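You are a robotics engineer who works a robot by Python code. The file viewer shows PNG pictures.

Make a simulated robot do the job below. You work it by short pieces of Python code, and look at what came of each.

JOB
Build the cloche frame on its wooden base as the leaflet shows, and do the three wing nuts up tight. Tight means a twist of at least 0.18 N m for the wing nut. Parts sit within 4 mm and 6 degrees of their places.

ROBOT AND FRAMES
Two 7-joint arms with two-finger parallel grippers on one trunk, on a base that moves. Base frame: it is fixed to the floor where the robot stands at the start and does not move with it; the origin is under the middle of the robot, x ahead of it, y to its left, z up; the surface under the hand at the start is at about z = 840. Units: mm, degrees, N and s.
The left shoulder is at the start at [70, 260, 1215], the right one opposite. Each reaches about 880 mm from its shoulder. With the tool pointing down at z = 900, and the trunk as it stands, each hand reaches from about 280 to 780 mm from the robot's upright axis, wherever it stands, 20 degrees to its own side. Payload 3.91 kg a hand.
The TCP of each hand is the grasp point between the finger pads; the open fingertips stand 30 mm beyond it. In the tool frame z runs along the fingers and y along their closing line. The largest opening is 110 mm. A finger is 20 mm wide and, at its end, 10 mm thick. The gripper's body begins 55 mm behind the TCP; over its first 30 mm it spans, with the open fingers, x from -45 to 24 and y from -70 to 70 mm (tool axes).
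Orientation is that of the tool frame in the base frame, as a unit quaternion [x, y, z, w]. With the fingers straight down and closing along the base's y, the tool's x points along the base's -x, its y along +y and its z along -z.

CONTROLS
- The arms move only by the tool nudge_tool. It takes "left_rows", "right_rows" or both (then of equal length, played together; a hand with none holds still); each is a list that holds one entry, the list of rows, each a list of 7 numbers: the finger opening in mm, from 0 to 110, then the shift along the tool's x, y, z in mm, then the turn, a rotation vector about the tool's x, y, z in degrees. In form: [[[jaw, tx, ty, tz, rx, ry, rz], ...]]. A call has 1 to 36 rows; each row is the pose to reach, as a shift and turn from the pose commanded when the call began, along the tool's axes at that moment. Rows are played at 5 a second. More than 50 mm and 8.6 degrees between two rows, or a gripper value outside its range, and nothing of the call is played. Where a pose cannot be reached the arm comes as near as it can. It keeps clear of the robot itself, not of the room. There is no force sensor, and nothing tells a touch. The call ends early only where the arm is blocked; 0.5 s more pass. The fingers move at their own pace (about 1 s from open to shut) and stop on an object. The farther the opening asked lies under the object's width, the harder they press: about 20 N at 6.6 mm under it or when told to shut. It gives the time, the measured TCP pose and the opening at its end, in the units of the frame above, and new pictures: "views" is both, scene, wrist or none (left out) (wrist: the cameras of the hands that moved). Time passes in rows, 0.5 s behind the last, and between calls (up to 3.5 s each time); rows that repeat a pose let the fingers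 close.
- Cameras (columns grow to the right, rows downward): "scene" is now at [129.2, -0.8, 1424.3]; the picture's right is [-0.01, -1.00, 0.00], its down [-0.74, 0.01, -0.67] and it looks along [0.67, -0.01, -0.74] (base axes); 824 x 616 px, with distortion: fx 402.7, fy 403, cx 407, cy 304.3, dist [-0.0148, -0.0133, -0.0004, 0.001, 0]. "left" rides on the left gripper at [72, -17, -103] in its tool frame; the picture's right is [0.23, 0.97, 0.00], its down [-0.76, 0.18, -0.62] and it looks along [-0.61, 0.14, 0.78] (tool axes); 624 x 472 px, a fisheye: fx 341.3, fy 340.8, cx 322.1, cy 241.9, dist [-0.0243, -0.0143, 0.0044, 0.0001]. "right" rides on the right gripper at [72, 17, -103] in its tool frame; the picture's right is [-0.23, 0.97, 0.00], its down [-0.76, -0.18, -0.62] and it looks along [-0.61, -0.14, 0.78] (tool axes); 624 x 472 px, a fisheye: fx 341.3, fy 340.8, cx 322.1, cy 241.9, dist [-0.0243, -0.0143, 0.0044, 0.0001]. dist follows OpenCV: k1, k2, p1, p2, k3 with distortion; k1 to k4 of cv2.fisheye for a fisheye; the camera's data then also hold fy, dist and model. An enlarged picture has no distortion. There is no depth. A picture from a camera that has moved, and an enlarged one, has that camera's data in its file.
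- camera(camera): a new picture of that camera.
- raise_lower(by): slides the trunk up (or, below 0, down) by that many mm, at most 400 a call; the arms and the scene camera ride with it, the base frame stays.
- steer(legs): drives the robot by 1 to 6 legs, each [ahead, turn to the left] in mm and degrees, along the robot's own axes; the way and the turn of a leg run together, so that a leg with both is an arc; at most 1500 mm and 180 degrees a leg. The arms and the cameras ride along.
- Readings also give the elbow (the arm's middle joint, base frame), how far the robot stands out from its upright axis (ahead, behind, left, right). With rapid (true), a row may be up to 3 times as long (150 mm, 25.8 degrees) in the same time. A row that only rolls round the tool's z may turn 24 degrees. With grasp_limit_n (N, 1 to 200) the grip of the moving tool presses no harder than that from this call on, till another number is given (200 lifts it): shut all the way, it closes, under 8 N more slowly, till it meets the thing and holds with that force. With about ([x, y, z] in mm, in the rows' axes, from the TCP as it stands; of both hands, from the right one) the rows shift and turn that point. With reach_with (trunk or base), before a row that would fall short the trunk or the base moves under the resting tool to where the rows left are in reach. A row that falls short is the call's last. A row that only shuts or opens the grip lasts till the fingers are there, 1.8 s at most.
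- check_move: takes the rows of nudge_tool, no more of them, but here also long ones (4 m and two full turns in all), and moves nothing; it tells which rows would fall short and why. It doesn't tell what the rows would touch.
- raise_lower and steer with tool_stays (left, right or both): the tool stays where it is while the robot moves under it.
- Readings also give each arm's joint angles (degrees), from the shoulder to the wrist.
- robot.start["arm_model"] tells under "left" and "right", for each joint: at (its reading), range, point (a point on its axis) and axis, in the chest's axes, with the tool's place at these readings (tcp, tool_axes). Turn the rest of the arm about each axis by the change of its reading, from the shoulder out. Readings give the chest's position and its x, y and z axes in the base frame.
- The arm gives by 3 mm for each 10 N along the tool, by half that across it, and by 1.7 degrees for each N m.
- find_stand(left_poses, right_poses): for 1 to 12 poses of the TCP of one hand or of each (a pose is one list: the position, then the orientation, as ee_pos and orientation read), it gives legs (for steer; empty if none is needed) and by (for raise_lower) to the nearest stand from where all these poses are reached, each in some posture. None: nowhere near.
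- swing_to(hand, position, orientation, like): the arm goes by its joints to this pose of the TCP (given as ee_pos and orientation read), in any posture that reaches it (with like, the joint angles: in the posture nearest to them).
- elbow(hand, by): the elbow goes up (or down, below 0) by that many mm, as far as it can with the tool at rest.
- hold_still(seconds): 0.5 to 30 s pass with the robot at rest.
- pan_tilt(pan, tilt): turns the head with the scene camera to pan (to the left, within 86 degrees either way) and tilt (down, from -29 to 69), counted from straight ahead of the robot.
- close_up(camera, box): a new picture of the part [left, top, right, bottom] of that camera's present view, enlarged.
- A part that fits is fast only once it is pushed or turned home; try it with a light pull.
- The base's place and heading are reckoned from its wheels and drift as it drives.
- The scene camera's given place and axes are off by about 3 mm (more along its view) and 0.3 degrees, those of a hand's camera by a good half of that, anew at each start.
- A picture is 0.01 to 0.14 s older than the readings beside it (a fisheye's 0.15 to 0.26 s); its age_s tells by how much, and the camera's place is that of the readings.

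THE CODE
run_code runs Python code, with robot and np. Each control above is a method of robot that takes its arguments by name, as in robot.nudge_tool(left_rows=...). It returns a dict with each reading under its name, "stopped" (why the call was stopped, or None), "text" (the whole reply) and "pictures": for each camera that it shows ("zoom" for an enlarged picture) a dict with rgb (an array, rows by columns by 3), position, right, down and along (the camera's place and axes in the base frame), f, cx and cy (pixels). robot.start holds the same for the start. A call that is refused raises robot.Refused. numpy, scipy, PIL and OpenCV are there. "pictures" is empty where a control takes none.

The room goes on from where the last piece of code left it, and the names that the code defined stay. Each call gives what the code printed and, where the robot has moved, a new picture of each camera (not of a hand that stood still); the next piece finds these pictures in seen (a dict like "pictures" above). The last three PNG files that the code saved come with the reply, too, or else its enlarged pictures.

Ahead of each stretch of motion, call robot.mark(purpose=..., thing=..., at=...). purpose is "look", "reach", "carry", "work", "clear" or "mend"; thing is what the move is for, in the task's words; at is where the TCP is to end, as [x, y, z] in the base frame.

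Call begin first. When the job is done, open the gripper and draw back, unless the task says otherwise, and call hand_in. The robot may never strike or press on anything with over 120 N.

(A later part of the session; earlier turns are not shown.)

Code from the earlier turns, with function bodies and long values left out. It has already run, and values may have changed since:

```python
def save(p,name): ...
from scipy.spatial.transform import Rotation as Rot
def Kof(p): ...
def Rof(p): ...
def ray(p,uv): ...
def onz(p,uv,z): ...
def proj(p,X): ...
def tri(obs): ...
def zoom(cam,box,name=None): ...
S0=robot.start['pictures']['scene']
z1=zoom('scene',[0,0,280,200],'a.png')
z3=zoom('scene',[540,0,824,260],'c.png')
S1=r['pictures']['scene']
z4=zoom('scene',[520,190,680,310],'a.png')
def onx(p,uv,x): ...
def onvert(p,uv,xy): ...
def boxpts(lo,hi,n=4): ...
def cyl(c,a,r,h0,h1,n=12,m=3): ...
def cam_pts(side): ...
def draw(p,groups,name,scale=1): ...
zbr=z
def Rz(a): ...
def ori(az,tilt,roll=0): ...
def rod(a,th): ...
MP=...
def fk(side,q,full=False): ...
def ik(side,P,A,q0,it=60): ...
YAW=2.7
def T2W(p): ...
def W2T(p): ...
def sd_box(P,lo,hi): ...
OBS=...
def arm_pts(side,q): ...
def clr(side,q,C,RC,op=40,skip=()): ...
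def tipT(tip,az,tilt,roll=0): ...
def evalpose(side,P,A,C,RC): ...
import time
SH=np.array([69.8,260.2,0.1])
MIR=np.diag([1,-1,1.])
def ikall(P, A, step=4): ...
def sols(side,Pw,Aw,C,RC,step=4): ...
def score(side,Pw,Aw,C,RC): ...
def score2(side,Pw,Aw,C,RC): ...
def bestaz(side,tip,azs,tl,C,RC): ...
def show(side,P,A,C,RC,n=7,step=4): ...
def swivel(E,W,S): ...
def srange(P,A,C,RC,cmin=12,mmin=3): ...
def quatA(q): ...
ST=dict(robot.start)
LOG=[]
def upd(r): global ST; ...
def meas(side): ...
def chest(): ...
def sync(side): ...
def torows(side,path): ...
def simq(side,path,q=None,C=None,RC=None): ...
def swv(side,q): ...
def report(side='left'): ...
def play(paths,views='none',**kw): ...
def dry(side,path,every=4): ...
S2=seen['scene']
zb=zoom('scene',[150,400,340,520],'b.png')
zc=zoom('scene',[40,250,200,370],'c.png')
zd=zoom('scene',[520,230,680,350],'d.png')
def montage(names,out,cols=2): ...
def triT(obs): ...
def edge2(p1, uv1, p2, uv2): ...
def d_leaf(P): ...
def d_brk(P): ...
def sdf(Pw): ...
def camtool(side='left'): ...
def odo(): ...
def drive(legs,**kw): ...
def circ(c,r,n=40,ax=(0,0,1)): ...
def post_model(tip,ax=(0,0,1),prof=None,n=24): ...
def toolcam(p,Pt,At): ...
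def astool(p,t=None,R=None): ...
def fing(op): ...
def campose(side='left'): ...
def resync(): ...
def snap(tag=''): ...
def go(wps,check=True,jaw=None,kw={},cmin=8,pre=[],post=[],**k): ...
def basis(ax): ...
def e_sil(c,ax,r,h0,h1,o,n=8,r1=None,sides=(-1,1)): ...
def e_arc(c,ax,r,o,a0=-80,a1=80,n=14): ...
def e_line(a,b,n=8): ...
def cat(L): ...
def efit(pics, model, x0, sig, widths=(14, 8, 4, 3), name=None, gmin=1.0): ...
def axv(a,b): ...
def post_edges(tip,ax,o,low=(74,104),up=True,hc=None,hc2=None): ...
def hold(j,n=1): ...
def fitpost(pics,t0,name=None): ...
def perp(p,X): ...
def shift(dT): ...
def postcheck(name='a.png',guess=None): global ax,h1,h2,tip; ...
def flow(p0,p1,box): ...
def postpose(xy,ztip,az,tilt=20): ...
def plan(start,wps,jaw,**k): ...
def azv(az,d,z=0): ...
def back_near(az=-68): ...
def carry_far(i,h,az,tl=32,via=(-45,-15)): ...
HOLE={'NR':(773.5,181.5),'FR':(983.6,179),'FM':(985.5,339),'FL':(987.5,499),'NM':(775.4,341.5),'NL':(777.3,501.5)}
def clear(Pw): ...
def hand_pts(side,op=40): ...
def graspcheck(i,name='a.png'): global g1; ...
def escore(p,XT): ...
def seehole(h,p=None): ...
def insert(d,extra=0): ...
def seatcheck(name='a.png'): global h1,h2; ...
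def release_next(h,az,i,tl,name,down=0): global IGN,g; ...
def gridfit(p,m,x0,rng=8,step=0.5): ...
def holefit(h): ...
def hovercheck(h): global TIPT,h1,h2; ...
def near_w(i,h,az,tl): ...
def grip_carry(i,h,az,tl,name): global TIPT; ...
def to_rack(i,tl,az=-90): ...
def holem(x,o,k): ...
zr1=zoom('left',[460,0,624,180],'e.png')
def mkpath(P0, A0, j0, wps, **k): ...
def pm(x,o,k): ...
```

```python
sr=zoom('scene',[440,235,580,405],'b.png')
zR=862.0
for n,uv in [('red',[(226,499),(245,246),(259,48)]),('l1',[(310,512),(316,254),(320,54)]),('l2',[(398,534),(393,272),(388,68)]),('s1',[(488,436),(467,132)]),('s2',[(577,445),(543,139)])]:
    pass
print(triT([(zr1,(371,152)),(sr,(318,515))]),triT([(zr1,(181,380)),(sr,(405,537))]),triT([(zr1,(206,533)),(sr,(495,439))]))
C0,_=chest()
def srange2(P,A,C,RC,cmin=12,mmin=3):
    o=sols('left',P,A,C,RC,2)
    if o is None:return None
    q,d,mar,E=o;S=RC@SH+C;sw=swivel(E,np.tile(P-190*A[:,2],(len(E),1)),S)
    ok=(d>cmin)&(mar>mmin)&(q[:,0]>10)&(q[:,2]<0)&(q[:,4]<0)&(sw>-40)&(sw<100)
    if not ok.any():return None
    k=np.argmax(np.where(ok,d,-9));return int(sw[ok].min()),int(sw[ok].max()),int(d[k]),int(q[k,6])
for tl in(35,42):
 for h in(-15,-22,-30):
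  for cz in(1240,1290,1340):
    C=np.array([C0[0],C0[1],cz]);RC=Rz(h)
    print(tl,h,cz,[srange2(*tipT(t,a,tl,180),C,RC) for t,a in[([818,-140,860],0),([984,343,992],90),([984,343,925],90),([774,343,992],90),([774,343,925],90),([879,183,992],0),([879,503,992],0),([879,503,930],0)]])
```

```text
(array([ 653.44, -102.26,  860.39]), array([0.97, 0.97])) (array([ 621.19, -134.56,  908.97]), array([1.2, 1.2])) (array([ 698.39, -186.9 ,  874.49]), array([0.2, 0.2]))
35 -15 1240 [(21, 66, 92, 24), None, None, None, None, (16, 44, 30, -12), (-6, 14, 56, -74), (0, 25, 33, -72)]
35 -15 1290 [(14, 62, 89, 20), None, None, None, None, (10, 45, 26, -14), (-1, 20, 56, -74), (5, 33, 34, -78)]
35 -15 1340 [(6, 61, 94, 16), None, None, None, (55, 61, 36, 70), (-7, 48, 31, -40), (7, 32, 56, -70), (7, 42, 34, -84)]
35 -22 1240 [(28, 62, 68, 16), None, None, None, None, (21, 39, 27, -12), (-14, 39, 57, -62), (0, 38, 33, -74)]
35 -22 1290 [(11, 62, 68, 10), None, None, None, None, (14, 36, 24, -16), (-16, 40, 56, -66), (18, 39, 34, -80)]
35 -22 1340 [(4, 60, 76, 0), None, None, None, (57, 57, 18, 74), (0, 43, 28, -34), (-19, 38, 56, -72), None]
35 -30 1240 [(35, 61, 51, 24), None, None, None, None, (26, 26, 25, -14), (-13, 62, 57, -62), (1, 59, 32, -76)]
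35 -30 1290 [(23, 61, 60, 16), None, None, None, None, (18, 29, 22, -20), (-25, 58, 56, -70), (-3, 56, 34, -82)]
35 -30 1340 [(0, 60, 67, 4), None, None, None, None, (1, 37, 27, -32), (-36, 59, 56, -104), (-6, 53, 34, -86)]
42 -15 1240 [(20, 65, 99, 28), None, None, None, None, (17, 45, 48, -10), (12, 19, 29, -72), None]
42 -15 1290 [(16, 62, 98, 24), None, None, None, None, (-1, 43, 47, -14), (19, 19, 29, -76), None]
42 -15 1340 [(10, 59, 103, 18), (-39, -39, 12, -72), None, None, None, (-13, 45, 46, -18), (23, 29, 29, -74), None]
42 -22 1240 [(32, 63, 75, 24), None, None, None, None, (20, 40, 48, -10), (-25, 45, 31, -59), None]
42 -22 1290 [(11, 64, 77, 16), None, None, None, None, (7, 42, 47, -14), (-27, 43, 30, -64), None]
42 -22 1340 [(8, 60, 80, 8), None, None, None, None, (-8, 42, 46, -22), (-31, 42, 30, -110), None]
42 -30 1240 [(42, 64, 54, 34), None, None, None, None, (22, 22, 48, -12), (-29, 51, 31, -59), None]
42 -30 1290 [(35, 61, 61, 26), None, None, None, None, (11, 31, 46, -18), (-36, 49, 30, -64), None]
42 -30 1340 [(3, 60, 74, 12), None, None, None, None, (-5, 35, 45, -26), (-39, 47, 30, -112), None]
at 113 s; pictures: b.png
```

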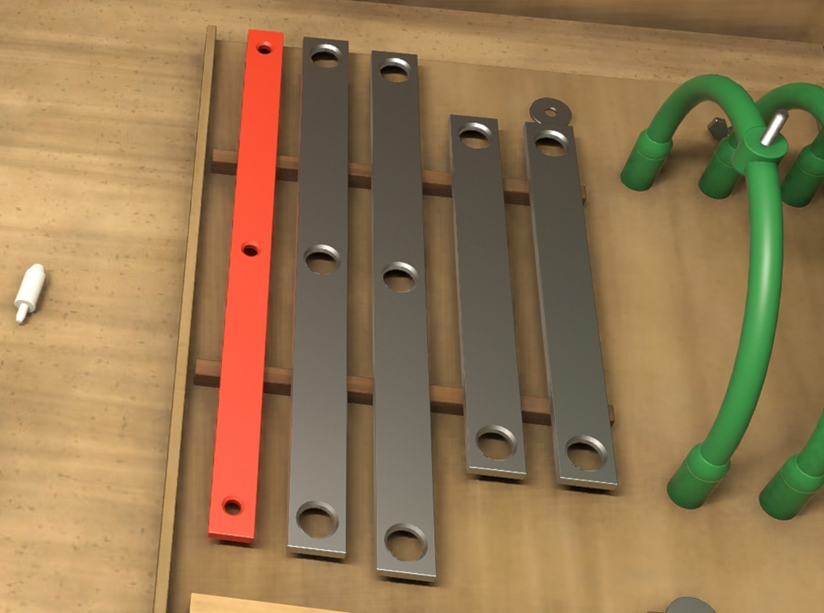

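```python
for tl in(25,32):
 for (rx,ry,h) in[(C0[0],C0[1],-25),(C0[0],C0[1],-35),(C0[0],C0[1],-45),(C0[0],C0[1],-55),(180,60,-30),(180,60,-45),(180,120,-20),(180,120,-30)]:
  for cz in(1220,1280):
    C=np.array([rx,ry,cz]);RC=Rz(h)
    print(tl,(int(rx),int(ry),h,cz),[srange2(*tipT(t,a,tl,180),C,RC,8) for t,a in[([818,-100,860],0),([984,343,992],-90),([984,343,925],-90),([774,343,992],-90),([774,343,925],-90)]])
C=np.array([C0[0],C0[1],1280]);RC=Rz(-25)
for az,tl in[(90,10),(90,25),(-90,0),(-90,10),(-90,25)]:
    print(az,tl);show('left',*tipT([984,343,992],az,tl,180),C,RC,8,2)
```

```text
25 (178, -6, -25, 1220) [(26, 58, 47, 12), None, None, (18, 36, 18, -140), (15, 34, 63, -144)]
25 (178, -6, -25, 1280) [(14, 58, 56, 4), None, None, (20, 33, 13, -144), (25, 33, 63, -148)]
25 (178, -6, -35, 1220) [(31, 31, 34, 20), None, None, (20, 62, 28, -130), (17, 61, 64, -142)]
25 (178, -6, -35, 1280) [(22, 34, 49, 12), None, None, (21, 60, 21, -134), (12, 62, 63, -150)]
25 (178, -6, -45, 1220) [None, None, None, (25, 69, 29, -132), (21, 70, 64, -140)]
25 (178, -6, -45, 1280) [(27, 27, 29, 20), None, None, (30, 70, 24, -134), (16, 71, 64, -138)]
25 (178, -6, -55, 1220) [(37, 37, 16, 32), None, (69, 69, 8, -126), (35, 72, 31, -136), (31, 70, 63, -144)]
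25 (178, -6, -55, 1280) [None, None, None, (41, 73, 25, -138), (36, 73, 64, -140)]
25 (180, 60, -30, 1220) [(29, 63, 42, 14), None, None, (12, 44, 21, -126), (13, 43, 65, -134)]
25 (180, 60, -30, 1280) [(16, 59, 51, 8), None, None, (11, 42, 15, -130), (11, 38, 64, -140)]
25 (180, 60, -45, 1220) [(33, 33, 22, 28), None, None, (16, 67, 25, -126), (16, 65, 64, -142)]
25 (180, 60, -45, 1280) [(29, 29, 20, 22), None, None, (14, 69, 19, -128), (12, 67, 63, -148)]
25 (180, 120, -20, 1220) [(27, 68, 100, 20), None, None, (6, 23, 14, -119), (10, 24, 67, -124)]
25 (180, 120, -20, 1280) [(20, 66, 98, 16), None, None, (15, 28, 10, -122), (1, 31, 66, -128)]
25 (180, 120, -30, 1220) [(26, 63, 53, 14), None, None, (11, 30, 16, -119), (5, 32, 66, -126)]
25 (180, 120, -30, 1280) [(15, 62, 59, 6), None, None, (22, 30, 10, -124), (22, 28, 65, -132)]
32 (178, -6, -25, 1220) [(32, 59, 46, 18), None, None, (12, 39, 32, -140), (12, 38, 60, -144)]
32 (178, -6, -25, 1280) [(21, 60, 52, 12), None, None, (11, 38, 27, -144), (26, 38, 62, -148)]
32 (178, -6, -35, 1220) [(40, 40, 18, 29), None, None, (16, 63, 44, -128), (15, 63, 62, -148)]
32 (178, -6, -35, 1280) [(31, 37, 33, 22), None, None, (13, 65, 39, -130), (12, 64, 61, -150)]
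32 (178, -6, -45, 1220) [None, None, None, (23, 66, 44, -132), (21, 66, 61, -150)]
32 (178, -6, -45, 1280) [(39, 39, 8, 32), None, (65, 65, 8, -126), (20, 65, 38, -136), (29, 67, 62, -148)]
32 (178, -6, -55, 1220) [None, (64, 65, 8, -124), None, (38, 67, 44, -138), (40, 68, 61, -154)]
32 (178, -6, -55, 1280) [(42, 42, 11, 38), None, None, (40, 68, 39, -140), (44, 69, 61, -152)]
32 (180, 60, -30, 1220) [(35, 60, 48, 22), None, None, (11, 47, 33, -130), (8, 47, 61, -136)]
32 (180, 60, -30, 1280) [(22, 61, 54, 14), None, None, (5, 46, 26, -136), (7, 44, 63, -142)]
32 (180, 60, -45, 1220) [(41, 41, 12, 38), None, None, (9, 62, 39, -128), (12, 62, 62, -144)]
32 (180, 60, -45, 1280) [(37, 37, 13, 32), None, None, (10, 65, 33, -130), (10, 64, 61, -150)]
32 (180, 120, -20, 1220) [(31, 68, 101, 24), None, (58, 58, 8, -126), (3, 18, 27, -124), (2, 27, 58, -126)]
32 (180, 120, -20, 1280) [(23, 66, 105, 20), None, (59, 61, 9, -118), (0, 25, 25, -126), (-2, 34, 65, -130)]
32 (180, 120, -30, 1220) [(32, 66, 61, 32), None, None, (9, 38, 30, -122), (8, 35, 61, -128)]
32 (180, 120, -30, 1280) [(17, 62, 60, 14), None, None, (5, 34, 25, -128), (16, 33, 64, -134)]
90 10
    [  51.   36.   15.   55.   -2. -112.  -98.] clr -29 mar 3 [ 677.  302. 1112.]
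    [  51.   37.   10.   55.   11. -112. -108.] clr -28 mar 3 [ 677.  304. 1114.]
    [  52.   38.    4.   53.   24. -113. -118.] clr -24 mar 2 [ 679.  305. 1119.]
    [  54.   36.   27.   50.  -36. -113.  -72.] clr -19 mar 2 [ 685.  300. 1127.]
    [  56.   38.   -8.   45.   49. -113. -138.] clr -8 mar 2 [ 691.  298. 1140.]
    [  59.   37.   30.   40.  -57. -112.  -54.] clr 4 mar 3 [ 693.  308. 1154.]
    [  62.   39.   28.   34.  -65. -110.  -46.] clr 7 mar 5 [ 697.  316. 1173.]
    [  72.   33.   -5.   17.   74.  -95. -166.] clr 2 mar 6 [ 722.  251. 1212.]
90 25
    [  49.   38.    1.   58.   -6. -112.  -88.] clr -32 mar 3 [ 672.  308. 1107.]
    [  49.   39.   -6.   57.   11. -112. -100.] clr -30 mar 3 [ 672.  310. 1109.]
    [  50.   40.  -12.   56.   24. -112. -110.] clr -27 mar 3 [ 675.  310. 1115.]
    [  53.   36.   13.   51.  -42. -113.  -60.] clr -22 mar 2 [ 683.  299. 1124.]
    [  55.   36.   15.   47.  -52. -113.  -52.] clr -13 mar 2 [ 688.  298. 1134.]
    [  58.   37.   15.   42.  -60. -113.  -44.] clr -1 mar 2 [ 694.  299. 1149.]
    [  62.   38.   13.   36.  -68. -111.  -36.] clr 5 mar 4 [ 700.  302. 1167.]
    [ 72.  42.  -8.  19. -78. -95. -22.] clr 3 mar 6 [ 712.  306. 1223.]
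-90 0
    [  53.   36.   24.   52.   -1. -112.   76.] clr -22 mar 3 [ 682.  301. 1122.]
    [  53.   36.   21.   51.    7. -112.   70.] clr -22 mar 3 [ 682.  302. 1123.]
    [  54.   35.   29.   51.  -14. -112.   86.] clr -21 mar 3 [ 683.  301. 1125.]
    [  54.   37.   14.   49.   23. -113.   58.] clr -17 mar 2 [ 684.  303. 1129.]
    [  56.   38.    8.   46.   35. -113.   48.] clr -10 mar 2 [ 689.  302. 1138.]
    [  59.   38.    3.   41.   47. -112.   38.] clr 2 mar 3 [ 695.  298. 1152.]
    [  63.   38.   -1.   33.   57. -110.   28.] clr 4 mar 5 [ 704.  290. 1171.]
    [  70.   36.    1.   21.   66. -102.   18.] clr 3 mar 13 [ 716.  276. 1204.]
-90 10
    [  56.   37.   29.   46.    7. -112.   66.] clr -9 mar 3 [ 688.  306. 1138.]
    [  56.   37.   26.   45.   15. -112.   60.] clr -7 mar 3 [ 689.  306. 1141.]
    [  57.   37.   23.   44.   22. -112.   54.] clr -4 mar 3 [ 690.  306. 1145.]
    [  58.   38.   20.   41.   29. -112.   48.] clr 1 mar 3 [ 693.  306. 1151.]
    [  60.   38.   17.   39.   36. -111.   42.] clr 6 mar 4 [ 696.  305. 1159.]
    [  62.   38.   14.   35.   43. -111.   36.] clr 5 mar 4 [ 700.  303. 1169.]
    [  65.   38.   12.   30.   49. -109.   30.] clr 4 mar 6 [ 705.  300. 1183.]
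    [  69.   38.   11.   23.   55. -105.   24.] clr 3 mar 10 [ 711.  296. 1205.]
-90 25
at 113 s; pictures: none, as the robot has not moved
```

```python
def sc3(side,P,A,C,RC):
    o=sols(side,P,A,C,RC,6)
    if o is None:return -99,None
    q,d,mar,E=o;s=np.minimum(np.minimum(d,40),mar*3+5);s=np.where(q[:,0]>10,s,-99);k=np.argmax(s+0.01*mar);return s[k],q[k]
t0=time.time();out=[]
for side in('left','right'):
  for ry in range(-200,701,75):
    for h in(range(-80,11,15) if side=='left' else range(-10,81,15)):
      for cz in(1200,1270,1340):
        C=np.array([185,ry,cz]);RC=Rz(h)
        pk=max([sc3(side,*tipT([818,-120,860],0,28,r),C,RC) for r in(0,180)],key=lambda x:x[0])[0]
        for az,tl in[(90,20),(90,35),(-90,20),(-90,35)]:
            a=max([sc3(side,*tipT([984,343,992],az,tl,r),C,RC) for r in(0,180)],key=lambda x:x[0])
            if a[0]<12:continue
            b=max([sc3(side,*tipT([984,343,925],az,tl,r),C,RC) for r in(0,180)],key=lambda x:x[0])
            out.append((round(min(a[0],b[0])),round(pk),side,ry,h,cz,az,tl,a[1].round().tolist()))
print(time.time()-t0)
for side in('left','right'):
    for o in sorted([o for o in out if o[2]==side],key=lambda o:-min(o[0],o[1]+5)-0.1*o[0])[:22]:print(o)
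```

```text
6.056685924530029
(16, 22, 'left', -200, -65, 1200, 90, 35, [117.0, 117.0, -57.0, 31.0, -34.0, -85.0, 92.0])
(16, 34, 'left', -200, -20, 1200, 90, 35, [100.0, 33.0, 131.0, 29.0, 18.0, 61.0, -88.0])
(16, 40, 'left', -125, -65, 1340, 90, 20, [142.0, 122.0, -69.0, 33.0, -34.0, -85.0, 92.0])
(16, 40, 'left', -50, -80, 1340, 90, 20, [130.0, 134.0, -52.0, 37.0, -34.0, -87.0, 92.0])
(16, 29, 'left', -50, -50, 1200, -90, 20, [18.0, 101.0, -96.0, 28.0, 40.0, 84.0, 92.0])
(15, 13, 'left', 25, -50, 1270, -90, 35, [64.0, 95.0, -134.0, 31.0, 47.0, 81.0, 98.0])
(14, 39, 'left', -200, -35, 1270, 90, 20, [47.0, 66.0, 22.0, 26.0, -30.0, -90.0, 92.0])
(14, 33, 'left', -125, -20, 1200, 90, 35, [104.0, 21.0, 127.0, 45.0, 21.0, 55.0, -82.0])
(14, 40, 'left', 25, -65, 1340, -90, 20, [161.0, 117.0, -36.0, 30.0, -46.0, -111.0, -88.0])
(14, 40, 'left', 100, -80, 1340, -90, 20, [139.0, 125.0, -8.0, 29.0, -52.0, -112.0, -82.0])
(13, 40, 'left', -125, -65, 1340, 90, 35, [143.0, 128.0, -87.0, 47.0, -34.0, -86.0, 104.0])
(13, 40, 'left', -125, -35, 1340, 90, 20, [32.0, 55.0, 34.0, 42.0, -36.0, -95.0, 104.0])
(13, 20, 'left', -50, -50, 1270, -90, 20, [13.0, 74.0, 106.0, 20.0, -41.0, -110.0, -88.0])
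(13, 40, 'left', -50, -20, 1340, 90, 20, [54.0, 35.0, 4.0, 41.0, -23.0, -98.0, 104.0])
(12, 23, 'left', -50, -35, 1270, -90, 20, [55.0, 60.0, 62.0, 22.0, -42.0, -110.0, -82.0])
(16, 6, 'left', 25, -50, 1200, -90, 35, [26.0, 104.0, -93.0, 42.0, 37.0, 81.0, 92.0])
(11, 40, 'left', 100, -20, 1340, 90, 35, [58.0, 22.0, -37.0, 38.0, 38.0, -106.0, 74.0])
(16, 0, 'left', -125, -80, 1200, 90, 35, [111.0, 132.0, -47.0, 35.0, -35.0, -88.0, 92.0])
(5, 17, 'left', 175, -20, 1340, 90, 35, [60.0, 16.0, -36.0, 37.0, 22.0, -107.0, 92.0])
(3, 40, 'left', -125, -20, 1270, 90, 20, [65.0, 43.0, 1.0, 30.0, -32.0, -96.0, 104.0])
(16, -12, 'left', -200, -50, 1200, 90, 20, [152.0, 79.0, 85.0, 21.0, 38.0, 62.0, -88.0])
(13, -35, 'left', -200, -65, 1270, 90, 35, [125.0, 118.0, -71.0, 27.0, -29.0, -77.0, 92.0])
(16, 40, 'right', -125, 80, 1340, 90, 35, [57.0, 26.0, 56.0, 45.0, 18.0, -84.0, -88.0])
(16, 40, 'right', -50, 65, 1340, 90, 35, [59.0, 13.0, 48.0, 45.0, 18.0, -85.0, -88.0])
(16, 40, 'right', 25, 50, 1340, 90, 35, [63.0, 4.0, 42.0, 38.0, 16.0, -82.0, -88.0])
(16, 40, 'right', 250, 20, 1200, 90, 35, [100.0, 8.0, -140.0, 33.0, -13.0, 59.0, 92.0])
(15, 18, 'right', -125, 65, 1200, 90, 35, [97.0, 29.0, -136.0, 18.0, -30.0, 54.0, 92.0])
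(14, 9, 'right', -125, 80, 1200, 90, 20, [76.0, 33.0, 19.0, 29.0, 44.0, -96.0, -94.0])
(14, 40, 'right', 100, 50, 1340, 90, 20, [58.0, 8.0, 22.0, 46.0, 32.0, -95.0, -94.0])
(14, 12, 'right', 175, 35, 1270, 90, 20, [70.0, -1.0, 14.0, 35.0, 38.0, -96.0, -100.0])
(13, 40, 'right', -50, 80, 1340, 90, 20, [51.0, 30.0, 36.0, 50.0, 42.0, -97.0, -100.0])
(13, 40, 'right', 175, 35, 1340, 90, 35, [61.0, -3.0, 38.0, 43.0, 22.0, -89.0, -100.0])
(13, 40, 'right', 175, 50, 1270, -90, 20, [73.0, 14.0, -25.0, 23.0, 37.0, -111.0, 92.0])
(13, 40, 'right', 325, 20, 1200, 90, 35, [103.0, 19.0, -131.0, 44.0, -30.0, 54.0, 74.0])
(13, 40, 'right', 325, 35, 1340, -90, 20, [62.0, 9.0, -24.0, 34.0, 32.0, -108.0, 92.0])
(13, 40, 'right', 400, 20, 1340, 90, 20, [61.0, -1.0, 18.0, 41.0, 25.0, -99.0, -106.0])
(13, 40, 'right', 400, 35, 1340, -90, 35, [64.0, 12.0, -45.0, 25.0, 51.0, -111.0, 74.0])
(13, 40, 'right', 550, 20, 1340, 90, 35, [60.0, 14.0, 57.0, 38.0, -36.0, -107.0, 104.0])
(12, 25, 'right', -200, 80, 1200, 90, 35, [96.0, 42.0, -138.0, 15.0, -30.0, 55.0, 92.0])
(12, 24, 'right', 25, 50, 1270, 90, 35, [70.0, 3.0, 37.0, 39.0, 41.0, -87.0, 74.0])
(12, 40, 'right', 25, 65, 1340, 90, 20, [55.0, 18.0, 27.0, 50.0, 42.0, -98.0, 80.0])
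(12, 40, 'right', 475, 20, 1340, -90, 20, [63.0, 5.0, -23.0, 33.0, 20.0, -103.0, 92.0])
(12, 40, 'right', 550, 20, 1340, -90, 35, [61.0, 11.0, -38.0, 36.0, 21.0, -106.0, 92.0])
(16, 6, 'right', 100, 35, 1200, 90, 35, [100.0, 14.0, -136.0, 33.0, -22.0, 52.0, 92.0])
at 113 s; pictures: none, as the robot has not moved
```

```python
za_=zoom('scene',[700,50,824,140],'a.png');zb_=zoom('scene',[30,20,190,130],'b.png');zc_=zoom('scene',[290,180,400,320],'c.png');zd_=zoom('scene',[30,210,130,280],'d.png')
montage(['a.png','b.png','c.png','d.png'],'m.png')
```

```text
at 113 s; pictures: c.png, d.png, m.png
```

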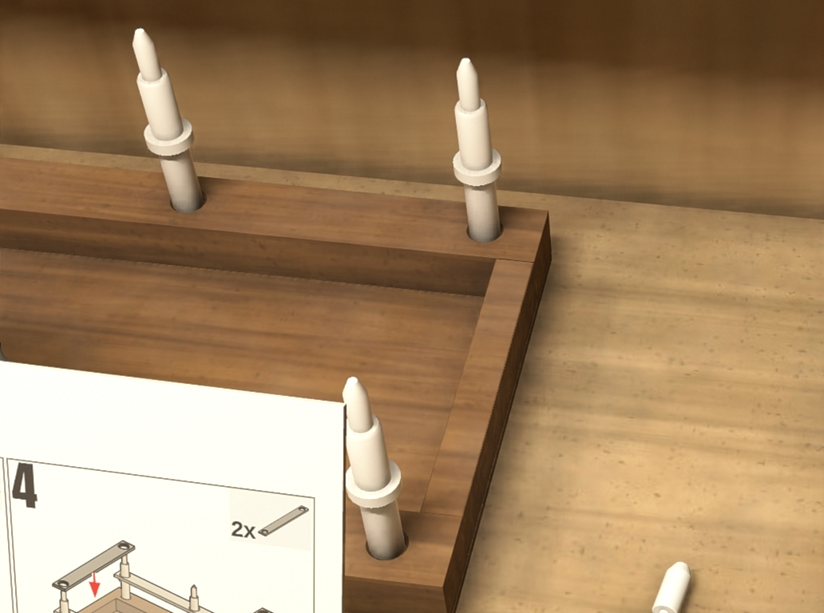

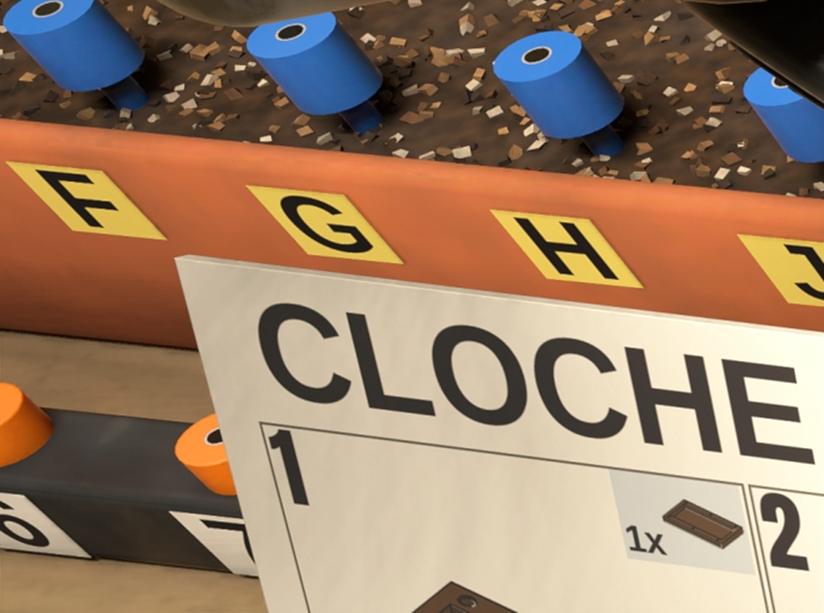

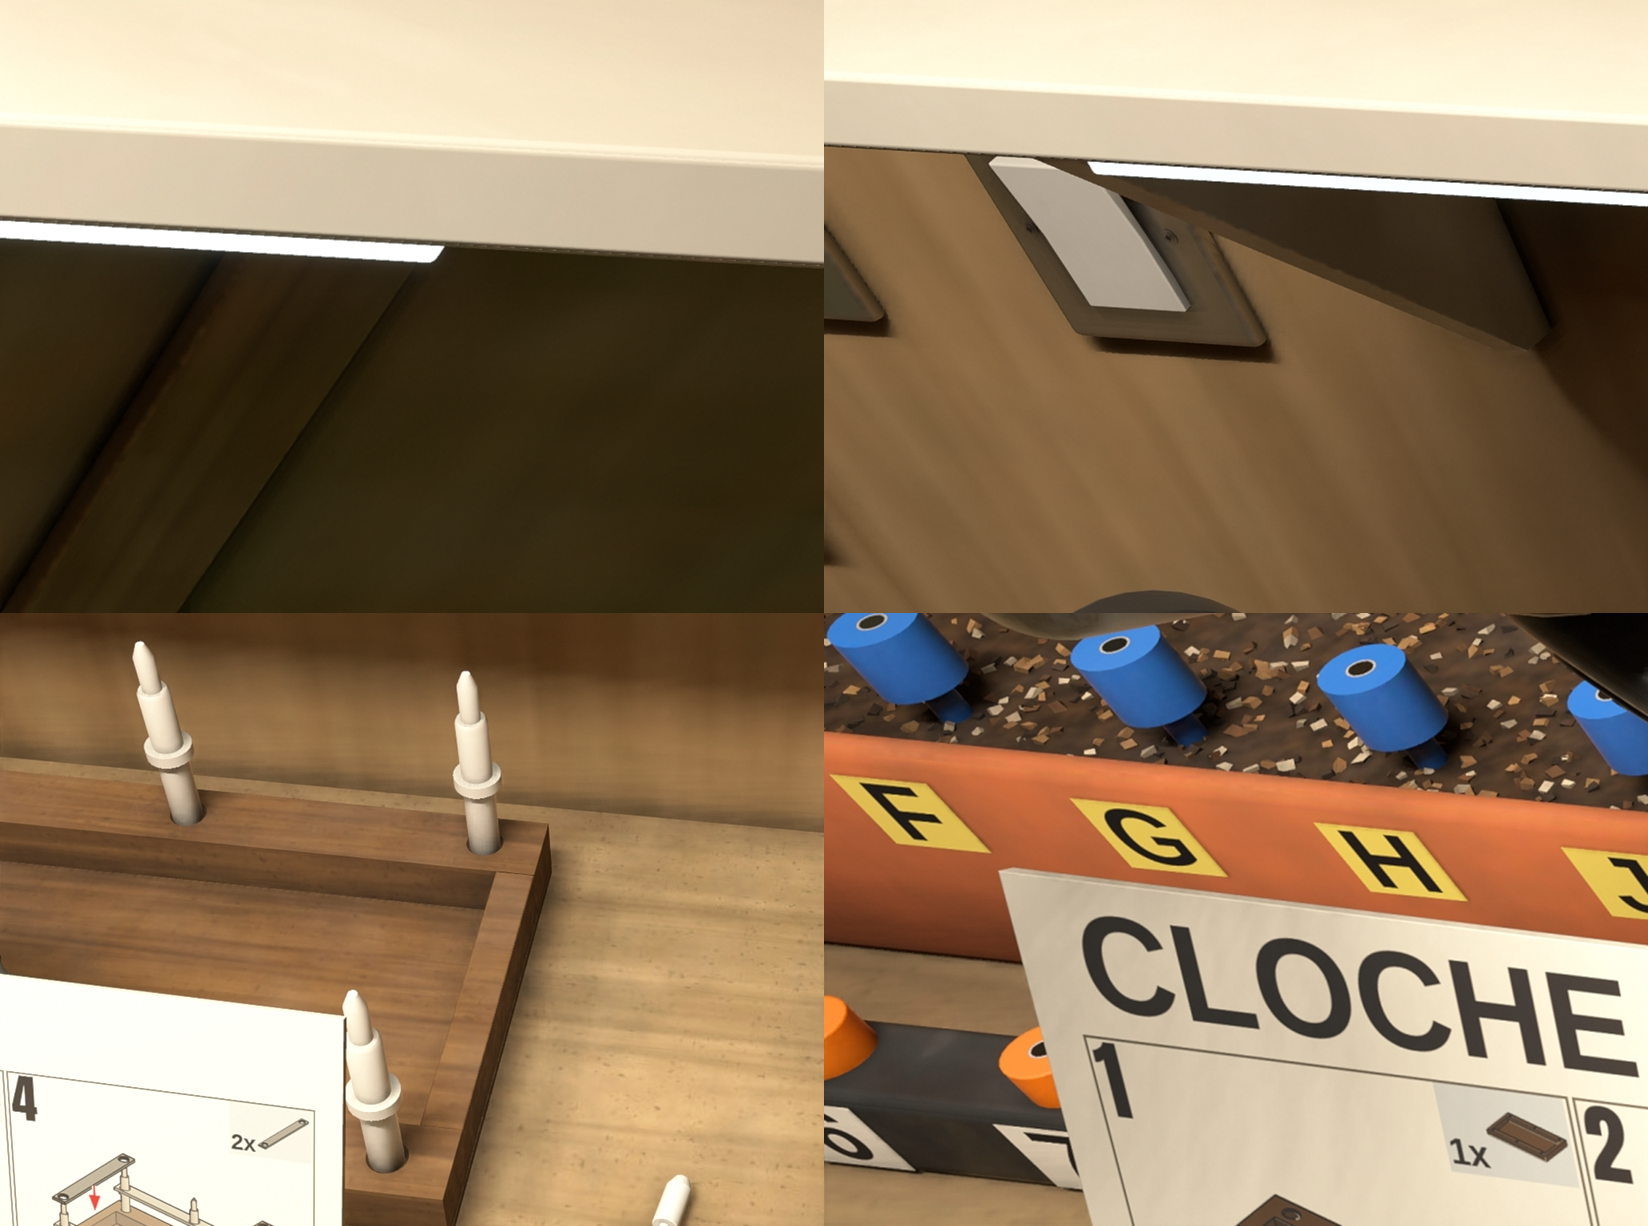

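```python
print('lamp R',triT([(z4,(340,266)),(z3,(304,20)),(zd,(301,294)),(za_,(436,262))]))
print('lamp L',triT([(z1,(79,53)),(zc,(328,231)),(zb_,(270,174))]))
print('bracket',triT([(z1,(333,218)),(zbr,(618,373)),(zc,(601,330)),(zb_,(729,331))]))
print('shelf under edge',edge2(zd,(400,284),za_,(560,251)),edge2(z4,(400,249),za_,(560,251)),'top',edge2(z4,(340,201),za_,(480,146)),'left',edge2(zc,(300,223),zb_,(240,158)))
print('leaf TR',triT([(zb,(644,259)),(zc_,(346,402)),(S0,(281,190))]),'TL',triT([(S1,(13,404)),(S2,(32,450)),(zd_,(177,258))]))
print('table back',W2T(onz(zc_,(700,207),842)),'holes',W2T(onz(zc_,(484,231),876)),W2T(onz(zc_,(386,546),876)),'tips',W2T(onz(zc_,(465,60),982)),W2T(onz(zc_,(352,380),982)),W2T(onz(zc_,(139,31),982)))
```

```text
lamp R (array([ 813.85, -351.71, 1305.29]), array([1.35, 0.62, 1.12, 1.9 ]))
lamp L (array([ 820.67,  495.33, 1305.74]), array([1.14, 2.46, 1.77]))
bracket (array([1071.29,  565.4 , 1160.89]), array([2.08, 0.6 , 3.19, 2.72]))
shelf under edge [1036.79 1227.36] [ 817.35 1308.88] top [ 818.43 1325.39] left [1375.35 1107.99]
leaf TR (array([ 649.23,  141.53, 1103.4 ]), array([2.66, 2.75, 4.2 ])) TL (array([ 660.81,  566.55, 1102.82]), array([0.66, 1.67, 1.03]))
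table back [1050.85   79.4   842.  ] holes [978.61 184.36 876.  ] [767.45 185.91 876.  ] tips [980.56 184.32 982.  ] [769.65 186.01 982.  ] [981.96 345.59 982.  ]
at 113 s; pictures: none, as the robot has not moved
```

```python
OBS['shelf']=([798,-900,1310],[1070,800,1332]);OBS['lamp']=([808,-355,1303],[856,498,1316]);OBS['wall']=([1052,-2000,0],[1200,2000,2500]);OBS['table']=([470,-422,700],[1060,1500,842]);LB=np.array([650,1107.])
def d_brk(P):
    n=np.array([-147,-250.]);n/=np.linalg.norm(n);e=np.maximum((P[:,[0,2]]-[1050,1160])@n,0);dy=np.maximum(0,np.maximum(545-P[:,1],P[:,1]-585))
    return np.hypot(np.hypot(e,dy),np.maximum(0,P[:,2]-1320))
def sc4(side,tip,az,tl,C,RC):
    r=[sc3(side,*tipT(tip,az,tl,ro),C,RC)+(ro,) for ro in(0,180)];return max(r,key=lambda x:x[0])
out=[]
for side in('left','right'):
    for h in(range(-80,11,5) if side=='left' else range(10,101,5)):
      for cz in range(1130,1431,30):
        C=np.array([C0[0],C0[1],cz]);RC=Rz(h)
        for az,tl in[(90,10),(90,20),(90,30),(90,40),(-90,15),(-90,30)]:
            a=sc4(side,[984,343,992],az,tl,C,RC)
            if a[0]<10:continue
            b=sc4(side,[984,343,925],az,tl,C,RC)
            out.append((round(min(a[0],b[0])),side,h,cz,az,tl,a[2],a[1].round().astype(int).tolist(),b[1].round().astype(int).tolist() if b[1] is not None else None))
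for side in('left','right'):
    for o in sorted([o for o in out if o[1]==side],key=lambda o:-o[0])[:16]:print(o)
out=[]
for side in('left','right'):
    for h in(range(-80,21,10) if side=='left' else range(0,101,10)):
      for cz in range(1000,1431,40):
        C=np.array([C0[0],C0[1],cz]);RC=Rz(h)
        for y,az,tl in[(343,90,55),(310,90,62),(230,90,75)]:
            a=sc4(side,[879,y,1128],az,tl,C,RC)
            if a[0]>-5:out.append((round(a[0]),side,h,cz,y,tl,a[2],a[1].round().astype(int).tolist()))
for side in('left','right'):
  for tl in(55,62,75):
    for o in sorted([o for o in out if o[1]==side and o[5]==tl],key=lambda o:-o[0])[:5]:print(o)
```

```text
(28, 'left', -80, 1340, 90, 10, 0, [134, 131, -42, 36, -39, -94, 92], [131, 131, -51, 22, -34, -78, 92])
(28, 'left', -80, 1370, 90, 20, 0, [140, 136, -60, 46, -30, -91, 92], [140, 136, -68, 34, -25, -78, 92])
(28, 'left', -80, 1400, 90, 20, 0, [140, 137, -63, 42, -28, -86, 92], [139, 133, -71, 23, -23, -70, 92])
(28, 'left', -75, 1370, 90, 10, 0, [146, 130, -54, 42, -37, -95, 92], [144, 130, -62, 29, -32, -80, 92])
(28, 'left', -75, 1400, 90, 20, 0, [149, 136, -71, 49, -27, -91, 92], [148, 135, -79, 36, -22, -77, 92])
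(28, 'left', -75, 1430, 90, 20, 0, [148, 136, -75, 45, -25, -85, 92], [148, 132, -83, 25, -19, -69, 92])
(28, 'left', -75, 1430, 90, 30, 0, [148, 139, -88, 51, -14, -86, 92], [151, 136, -95, 35, -9, -72, 92])
(28, 'left', -70, 1400, 90, 10, 0, [156, 131, -67, 46, -34, -94, 92], [154, 130, -75, 31, -29, -79, 92])
(28, 'left', -70, 1430, 90, 10, 0, [155, 131, -70, 41, -32, -88, 92], [154, 128, -78, 21, -21, -71, 86])
(28, 'left', -70, 1430, 90, 20, 0, [156, 136, -83, 50, -23, -89, 92], [157, 134, -91, 35, -18, -75, 92])
(28, 'left', -70, 1430, 90, 30, 0, [155, 138, -96, 56, -12, -89, 92], [157, 136, -104, 41, -7, -77, 92])
(28, 'left', -50, 1190, -90, 30, 0, [25, 102, -93, 32, 37, 87, 92], [39, 96, -109, 30, 33, 83, 86])
(28, 'left', -50, 1370, -90, 15, 0, [17, 58, 95, 35, -41, -106, -88], [11, 62, 89, 16, -32, -86, -94])
(28, 'left', -45, 1370, -90, 15, 0, [28, 54, 83, 37, -39, -106, -88], [23, 57, 77, 22, -30, -89, -94])
(28, 'left', -45, 1430, 90, 10, 0, [17, 44, 57, 53, -21, -97, 92], [16, 45, 52, 40, -17, -83, 92])
(28, 'left', -40, 1370, -90, 15, 0, [36, 51, 72, 37, -36, -105, -88], [32, 54, 66, 22, -28, -89, -94])
(28, 'right', 50, 1130, 90, 40, 0, [107, 27, -132, 38, -28, 48, 92], [101, 29, -130, 40, -24, 43, 92])
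(28, 'right', 50, 1160, 90, 40, 0, [104, 28, -131, 39, -26, 45, 92], [97, 28, -130, 39, -21, 42, 92])
(28, 'right', 50, 1190, 90, 30, 0, [83, 7, 29, 21, 30, -84, -88], [79, 8, 34, 16, 26, -76, -88])
(28, 'right', 55, 1130, 90, 30, 0, [110, 27, -139, 33, -41, 53, 86], [104, 29, -134, 37, -37, 46, 86])
(28, 'right', 55, 1130, 90, 40, 0, [110, 38, -127, 47, -36, 41, 86], [105, 39, -132, 51, -24, 38, 92])
(28, 'right', 55, 1310, 90, 30, 0, [67, 9, 36, 34, 23, -83, -88], [79, 22, -135, 14, -18, 51, 92])
(28, 'right', 55, 1340, 90, 40, 0, [62, 7, 51, 40, 12, -81, -88], [74, 28, -126, 19, -6, 45, 92])
(28, 'right', 60, 1280, 90, 20, 0, [70, 15, 22, 32, 38, -91, -94], [69, 15, 31, 23, 34, -78, -94])
(28, 'right', 60, 1340, 90, 30, 0, [62, 12, 40, 41, 27, -85, -94], [60, 14, 46, 30, 15, -74, -88])
(28, 'right', 60, 1370, 90, 40, 0, [58, 10, 56, 44, 15, -82, -94], [57, 15, 60, 27, 3, -69, -88])
(28, 'right', 65, 1280, 90, 10, 0, [69, 21, 12, 32, 37, -97, -88], [68, 20, 20, 21, 34, -83, -88])
(28, 'right', 65, 1340, 90, 20, 0, [59, 18, 30, 42, 28, -91, -88], [59, 18, 37, 31, 24, -78, -88])
(28, 'right', 65, 1400, 90, 30, 0, [54, 16, 49, 43, 15, -83, -88], [56, 21, 54, 23, 10, -66, -88])
(28, 'right', 65, 1400, 90, 40, 0, [53, 14, 63, 48, 4, -83, -88], [52, 19, 66, 29, 0, -69, -88])
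(28, 'right', 70, 1310, 90, 10, 0, [60, 26, 16, 42, 36, -100, -88], [61, 24, 25, 29, 38, -86, -94])
(28, 'right', 70, 1340, 90, 10, 0, [59, 25, 20, 39, 34, -96, -88], [60, 24, 28, 26, 30, -81, -88])
(9, 'left', -10, 1040, 343, 55, 180, [116, -8, 140, 36, -81, 74, 8])
(8, 'left', 0, 1160, 343, 55, 0, [97, -14, 126, 18, -80, 91, -166])
(6, 'left', -20, 1000, 343, 55, 0, [132, -2, 145, 57, -72, 60, -160])
(6, 'left', -10, 1000, 343, 55, 0, [120, -11, 131, 40, -63, 80, -160])
(6, 'left', 0, 1120, 343, 55, 0, [104, -16, 131, 25, -72, 86, -160])
(28, 'left', -10, 1040, 310, 62, 180, [116, -15, 137, 44, -73, 71, 20])
(27, 'left', -20, 1000, 310, 62, 0, [128, -10, 137, 64, -60, 62, -148])
(26, 'left', -40, 1000, 310, 62, 0, [143, 6, 131, 86, -60, 44, -142])
(26, 'left', -30, 1000, 310, 62, 0, [136, -3, 135, 78, -56, 53, -142])
(25, 'left', -30, 1040, 310, 62, 0, [136, -2, 140, 83, -57, 48, -136])
(40, 'left', -80, 1000, 230, 75, 0, [103, 48, 47, 102, 40, 26, -100])
(40, 'left', -80, 1040, 230, 75, 0, [103, 45, 57, 106, 31, 24, -100])
(40, 'left', -80, 1080, 230, 75, 0, [91, 47, 62, 108, 38, 20, -94])
(40, 'left', -80, 1120, 230, 75, 0, [79, 49, 69, 110, 45, 17, -88])
(40, 'left', -80, 1160, 230, 75, 0, [67, 48, 75, 110, 51, 14, -82])
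(13, 'right', 40, 1040, 343, 55, 180, [98, -2, 49, 27, -75, -94, -166])
(13, 'right', 40, 1080, 343, 55, 180, [93, -5, 57, 34, -80, -100, -166])
(13, 'right', 40, 1360, 343, 55, 0, [60, 2, 21, 48, -78, -56, 14])
(12, 'right', 30, 1200, 343, 55, 0, [84, -6, 19, 22, -68, -59, 8])
(12, 'right', 30, 1240, 343, 55, 0, [80, -5, 16, 25, -68, -56, 8])
(35, 'right', 30, 1040, 310, 62, 0, [97, -5, 39, 19, -69, -74, 8])
(35, 'right', 30, 1080, 310, 62, 0, [91, -9, 46, 29, -73, -81, 8])
(34, 'right', 30, 1320, 310, 62, 0, [65, -3, 17, 39, -74, -48, 8])
(34, 'right', 30, 1360, 310, 62, 0, [62, -3, 16, 37, -70, -45, 2])
(33, 'right', 30, 1120, 310, 62, 0, [86, -14, 55, 37, -73, -89, 2])
(40, 'right', 10, 1000, 230, 75, 0, [109, -7, -109, 23, 4, 59, 116])
(40, 'right', 10, 1040, 230, 75, 0, [107, -3, -107, 33, 0, 51, 110])
(40, 'right', 10, 1080, 230, 75, 0, [104, -1, -105, 39, -3, 47, 104])
(40, 'right', 10, 1120, 230, 75, 0, [101, 0, -102, 42, -5, 44, 98])
(40, 'right', 10, 1160, 230, 75, 0, [97, 1, -100, 43, -8, 42, 92])
at 113 s; pictures: none, as the robot has not moved
```

```python
def fam(side,tip,az,tl,C,RC,cmin=14,mmin=5):
    # widest run of clear postures, measured as elbow swivel; roll free
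    best=(0,None)
    for ro in(0,180):
        P,A=tipT(tip,az,tl,ro);o=sols(side,P,A,C,RC,4)
        if o is None:continue
        q,d,mar,E=o;M=MIR if side=='right' else np.eye(3)
        sw=swivel(((E-C)@RC)@M,np.tile(M@RC.T@(P-190*A[:,2]-C),(len(E),1)),SH);ok=(d>cmin)&(mar>mmin)&(q[:,0]>10)&(q[:,3]>22)
        for br in(q[:,1]<90,q[:,1]>=90):
            k=np.nonzero(br)[0];k=k[np.argsort(sw[k])];run=[]
            for i in list(k)+[None]:
                if i is not None and ok[i] and (not run or np.abs(q[i]-q[run[-1]]).max()<25):run.append(i)
                else:
                    if run and sw[run[-1]]-sw[run[0]]+1>best[0]:best=(int(sw[run[-1]]-sw[run[0]]+1),ro,int(d[run].max()),q[run[len(run)//2]].round().astype(int).tolist())
                    run=[i] if i is not None and ok[i] else []
    return best
t0=time.time();out=[]
for side in('left','right'):
  for ry in range(-250,601,85):
    for h in(range(-70,11,10) if side=='left' else range(-10,71,10)):
      for cz in(1170,1240,1310,1380):
        C=np.array([190,ry,cz]);RC=Rz(h)
        for az,tl in[(90,25),(90,40),(-90,25),(-90,36)]:
            a=fam(side,[984,343,992],az,tl,C,RC)
            if a[0]<8:continue
            b=fam(side,[984,343,925],az,tl,C,RC);pk=fam(side,[818,-120,860],0,tl,C,RC)
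            out.append((min(a[0],b[0]),side,ry,h,cz,az,tl,a,b[0],pk))
print(time.time()-t0)
for side in('left','right'):
    for o in sorted([o for o in out if o[1]==side],key=lambda o:-o[0])[:14]:print(o)
```

```text
15.14388918876648
(93, 'left', -80, -70, 1380, 90, 25, (117, 0, 28, [151, 134, -81, 50, 4, -89, 64]), 93, (55, 180, 169, [37, -6, 95, 113, 66, -64, 80]))
(65, 'left', -165, -70, 1240, 90, 40, (65, 0, 18, [137, 125, -80, 42, 38, -86, 32]), 71, (32, 180, 103, [47, 2, 126, 138, -14, -91, 124]))
(65, 'left', 90, -20, 1380, 90, 25, (79, 180, 24, [50, 24, -11, 48, -4, -103, -76]), 65, (70, 180, 108, [68, -8, -106, 40, -57, -28, -20]))
(64, 'left', -165, -70, 1170, 90, 40, (64, 0, 20, [126, 124, -73, 49, 27, -96, 40]), 80, (0, None))
(64, 'left', -165, -70, 1310, 90, 40, (123, 180, 28, [136, 131, -81, 43, -1, -82, -108]), 64, (22, 180, 127, [52, 11, 126, 127, 47, -81, 56]))
(62, 'left', -250, -60, 1170, 90, 40, (71, 180, 28, [127, 113, -70, 34, -3, -86, -116]), 62, (0, None))
(61, 'left', -165, -40, 1380, 90, 40, (124, 180, 26, [12, 55, 24, 47, 3, -87, -96]), 61, (27, 180, 63, [37, 61, -85, 109, -26, -72, -36]))
(59, 'left', -165, -70, 1170, 90, 25, (62, 180, 27, [118, 119, -45, 35, -2, -96, -124]), 59, (0, None))
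(55, 'left', -165, -60, 1240, 90, 40, (76, 180, 18, [118, 110, -82, 31, -74, -71, -36]), 55, (37, 180, 95, [48, -9, 123, 138, -48, -86, 156]))
(54, 'left', -80, -40, 1380, 90, 25, (71, 0, 16, [34, 47, 20, 38, 66, -87, 20]), 54, (22, 180, 53, [49, 49, -79, 98, -68, -53, -8]))
(54, 'left', 5, -20, 1380, 90, 25, (88, 180, 24, [49, 30, -8, 46, 2, -99, -88]), 54, (62, 180, 70, [72, 6, -113, 65, -57, -31, -8]))
(53, 'left', -165, -60, 1310, 90, 25, (74, 180, 28, [153, 122, -84, 43, -6, -91, -112]), 53, (12, 0, 65, [17, -8, 90, 125, -44, -96, 12]))
(52, 'left', -80, -70, 1310, 90, 25, (57, 180, 23, [132, 125, -62, 38, -65, -88, -56]), 52, (22, 180, 141, [62, 10, 113, 125, 78, -54, 32]))
(52, 'left', -80, -40, 1380, 90, 40, (111, 0, 17, [39, 43, 16, 31, 76, -69, 16]), 52, (35, 180, 66, [46, 46, -84, 101, -64, -73, -4]))
(85, 'right', 90, 50, 1380, 90, 25, (107, 0, 28, [53, 7, 35, 49, -4, -90, -68]), 85, (22, 180, 57, [62, 10, 122, 109, 62, -59, 24]))
(85, 'right', 175, 40, 1380, 90, 25, (108, 180, 26, [54, 2, 33, 49, -4, -92, 108]), 85, (26, 0, 97, [14, -6, 74, 106, 1, -84, -40]))
(84, 'right', 5, 60, 1380, 90, 40, (86, 0, 19, [51, 19, 50, 39, -49, -74, -32]), 84, (34, 180, 73, [33, -15, 118, 115, -34, -64, 148]))
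(80, 'right', -80, 70, 1310, 90, 25, (113, 0, 28, [59, 21, 37, 44, -2, -91, -60]), 80, (16, 0, 51, [21, -7, 99, 126, -49, -97, 12]))
(66, 'right', -165, 70, 1170, 90, 40, (76, 180, 28, [75, 20, 40, 35, 0, -86, 120]), 66, (0, None))
(64, 'right', -80, 60, 1240, 90, 40, (64, 180, 21, [66, 13, 44, 40, -25, -85, 136]), 96, (9, 180, 53, [85, -2, 128, 137, 37, -67, 40]))
(63, 'right', 600, 20, 1380, -90, 25, (76, 180, 24, [52, 18, -17, 48, -1, -104, -76]), 63, (58, 180, 55, [29, 44, 82, 27, 0, -64, 112]))
(61, 'right', 5, 70, 1380, 90, 25, (61, 0, 16, [48, 28, 49, 44, -60, -86, -16]), 61, (16, 180, 61, [57, 29, 136, 112, 66, -61, 16]))
(61, 'right', 5, 70, 1380, 90, 40, (61, 0, 15, [44, 30, 58, 42, -72, -73, -12]), 109, (31, 0, 69, [20, -9, 123, 114, -53, -63, -4]))
(57, 'right', 5, 50, 1310, 90, 40, (57, 180, 20, [62, 8, 43, 37, -32, -80, 136]), 59, (9, 180, 45, [46, 80, -101, 125, -20, -72, -32]))
(56, 'right', 5, 50, 1170, 90, 40, (56, 0, 17, [73, 8, 46, 40, -49, -94, -24]), 69, (0, None))
(55, 'right', -80, 70, 1310, 90, 40, (81, 0, 17, [55, 28, 48, 37, -58, -75, -16]), 55, (24, 180, 83, [38, -15, 114, 128, -11, -73, 136]))
(54, 'right', 260, 30, 1380, 90, 25, (94, 180, 27, [56, -1, 30, 45, -1, -92, 100]), 54, (27, 180, 64, [65, 11, 117, 94, 63, -50, 16]))
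(54, 'right', 515, 20, 1380, 90, 25, (79, 180, 24, [54, 7, 37, 48, -4, -102, 84]), 54, (48, 0, 100, [19, 31, 73, 54, -40, -71, -20]))
at 113 s; pictures: none, as the robot has not moved
```

```python
LL=[l for l in LOG if l[0]=='left'];DATA=[]
for a,b in zip(LL[:-1],LL[1:]):
    if len(b[3])>=10: DATA.append((np.array(a[2]['left_joint angles']),a[1],b[3],np.array(b[2]['left_joint angles']),np.array(b[2]['chest position']),np.array(b[2]['chest axes']).T))
DATA.append((np.array([120.4,17.7,-114.1,76.5,-83.8,31.3,144.3]),(LL[0][3][0][1],LL[0][3][0][2]),LL[0][3],np.array(LL[0][2]['left_joint angles']),np.array(LL[0][2]['chest position']),np.eye(3)))
def nullvec(side,q):
    p,a,pts,axs,_=fk(side,q,True);J=np.vstack([np.cross(axs,p-pts).T,200*axs.T]);return np.linalg.svd(J)[2][-1]
def step(side,q,P,A,par):
    m,k,pw=par;lim=MP[side][5];q,e=ik(side,P,A,q)
    gr=(np.maximum(0,m-(q-lim[:,0]))/m)**pw-(np.maximum(0,m-(lim[:,1]-q))/m)**pw
    if gr.any():
        n=nullvec(side,q);q,e=ik(side,P,A,q+k*n*(n@gr))
    return q,e
def runq(d,par):
    q=d[0]
    for j,P,A in d[2]+[d[2][-1]]*2:q,e=step('left',q,d[5].T@(P-d[4]),d[5].T@A,par)
    return q
def errs(par): return np.array([(runq(d,par)-d[3])@np.sign(nullvec('left',d[3])[2])@nullvec('left',d[3]) if 0 else ((runq(d,par)-d[3])@nullvec('left',d[3]))*np.sign(nullvec('left',d[3])[2]) for d in DATA])
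print([d[3].round().astype(int).tolist() for d in DATA])
print(errs((20,0,1)).round(1))
res=[]
for m in(15,22,30,40):
    for k in(1,2,4,8):
        e=errs((m,k,1));res.append((np.sqrt((e**2).mean()),m,k,e.round(1)))
for x in sorted(res,key=lambda x:x[0])[:5]:print(x)
```

```text
[[100, 18, -116, 111, -53, -15, 143], [102, 44, -123, 101, -44, 6, 86], [87, 16, -114, 117, -36, -20, 97], [90, 23, -112, 58, -48, -11, 134], [86, 8, -113, 119, -39, -26, 105], [90, 37, -113, 57, -46, -8, 130], [86, 35, -112, 53, -42, -9, 129], [85, 8, -113, 109, -34, -20, 98], [87, 41, -113, 38, -44, -3, 127], [88, -5, -110, 106, -47, -18, 112], [98, 66, -122, 62, -55, 37, 32], [83, -5, -103, 94, -52, -14, 101], [92, 64, -108, 89, -53, 17, 56], [92, 64, -112, 88, -48, 17, 56], [109, 10, -108, 129, -51, -6, 126]]
[ -0.3  -3.5   0.4   0.8   1.7   0.2  -1.6   2.7  -1.9   2.3 -17.5   0.6  -1.7   4.6  12.6]
(np.float64(2.7159076669488913), 30, 4, array([-0.1,  1.1,  1.6,  0.9,  1.8,  0.5, -1.6,  2.7, -1.8,  3.6, -6.9,  1.1, -2.5,  4.6,  0.1]))
(np.float64(2.9855277883952214), 30, 8, array([ 0.2,  4. ,  2.5,  1. ,  2. ,  0.9, -1.6,  2.7, -1.7,  4.9, -1. ,  1.7, -3.2,  4.6, -5.8]))
(np.float64(3.0809909386265333), 22, 8, array([-0.2, -3.2,  0.4,  0.8,  1.7,  0.2, -1.6,  2.7, -1.9,  3.1, -8.7,  1.2, -1.2,  4.6, -2.3]))
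(np.float64(3.742298279265545), 30, 2, array([ -0.2,  -1. ,   1. ,   0.9,   1.7,   0.4,  -1.6,   2.7,  -1.9,   3. , -11.4,   0.8,  -2.1,   4.6,   5. ]))
(np.float64(3.7574216448545688), 22, 4, array([ -0.2,  -3.3,   0.4,   0.8,   1.7,   0.2,  -1.6,   2.7,  -1.9,   2.7, -12. ,   0.9,  -1.4,   4.6,   2.7]))
at 113 s; pictures: none, as the robot has not moved
```

```python
PAR=(30,6,1)
def simq(side,path,q=None,C=None,RC=None,par=None):
    if C is None: C,RC=chest()
    q=np.array(ST[side+'_joint angles']) if q is None else q;out=[]
    for j,P,A in path:
        q,e=step(side,q,RC.T@(P-C),RC.T@A,par or PAR);out.append((q,e,clr(side,q,C,RC,j)))
    return out
def strip(c,yaw,L,W,holes,rh,o,roll=0,pitch=0,n=14):
    R=Rz(yaw)@Rot.from_euler('xy',[roll,pitch],degrees=True).as_matrix();f=lambda x,y:c+R@[x,y,0]
    E=[e_line(f(-L/2+6,s*W/2),f(L/2-6,s*W/2),n) for s in(-1,1)]+[e_line(f(s*L/2,-W/2+3),f(s*L/2,W/2-3),4) for s in(-1,1)]
    return cat(E+[e_arc(f(h,0),R[:,2],rh,o,-180,150,12) for h in holes])
STR={}
for n,uv,L,W,hs,rh in [('red',[(232,506),(264,48)],345,22,(-160,0,160),5),('l1',[(318,517),(326,54)],350,30,(-160,0,160),10),('l2',[(405,540),(395,68)],350,30,(-160,0,160),10),('s1',[(495,440),(474,134)],240,30,(-105,105),10),('s2',[(586,451),(550,140)],240,30,(-105,105),10)]:
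    a,b=onz(sr,uv,865);c=(a+b)/2;yaw=np.degrees(np.arctan2(b[1]-a[1],b[0]-a[0]))
    x=efit([sr],lambda x,o,k:strip(x[:3],x[3],x[4],x[5],hs,x[6],o),[*c,yaw,L,W,rh],[2,2,3,1,3,2,1],widths=(5,3,2));STR[n]=x
    print(n,np.linalg.norm(a-b),W2T(x[:3]),'yawT %.2f'%(x[3]-YAW),x[4:])
draw(sr,[strip(x[:3],x[3],x[4],x[5],(-160,0,160) if x[4]>300 else(-105,105),x[6],np.array(sr['position']))[0] for x in STR.values()],'a.png')
```

```text
fit n 64 med 0.16 inl 0.98 sd [0.48 0.07 0.61 0.03 3.   0.16 0.08]
red 322.39544184398306 [807.02 -61.28 868.25] yawT -0.60 [345.    22.03   3.86]
  fit n 66 med 0.27 inl 0.94 sd [0.48 0.1  0.63 0.04 0.78 0.18 0.09]
l1 322.58707260291203 [ 805.62 -100.46  869.23] yawT -0.02 [350.05  27.51  10.12]
  fit n 66 med 0.38 inl 0.88 sd [0.49 0.14 0.64 0.04 0.51 0.2  0.1 ]
l2 322.6915860585239 [ 798.89 -142.65  868.86] yawT -0.06 [352.4  27.6  10.3]
  fit n 51 med 0.20 inl 0.96 sd [0.84 0.26 1.05 0.06 0.52 0.18 0.17]
s1 211.0476225238107 [ 807.97 -188.7   866.  ] yawT -0.17 [241.74  29.12  10.62]
  fit n 57 med 0.29 inl 0.89 sd [0.85 0.34 1.05 0.07 0.53 0.17 0.17]
s2 212.53566576892013 [ 807.59 -232.88  865.99] yawT -0.02 [241.46  29.83   9.97]
at 113 s; pictures: a.png
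```

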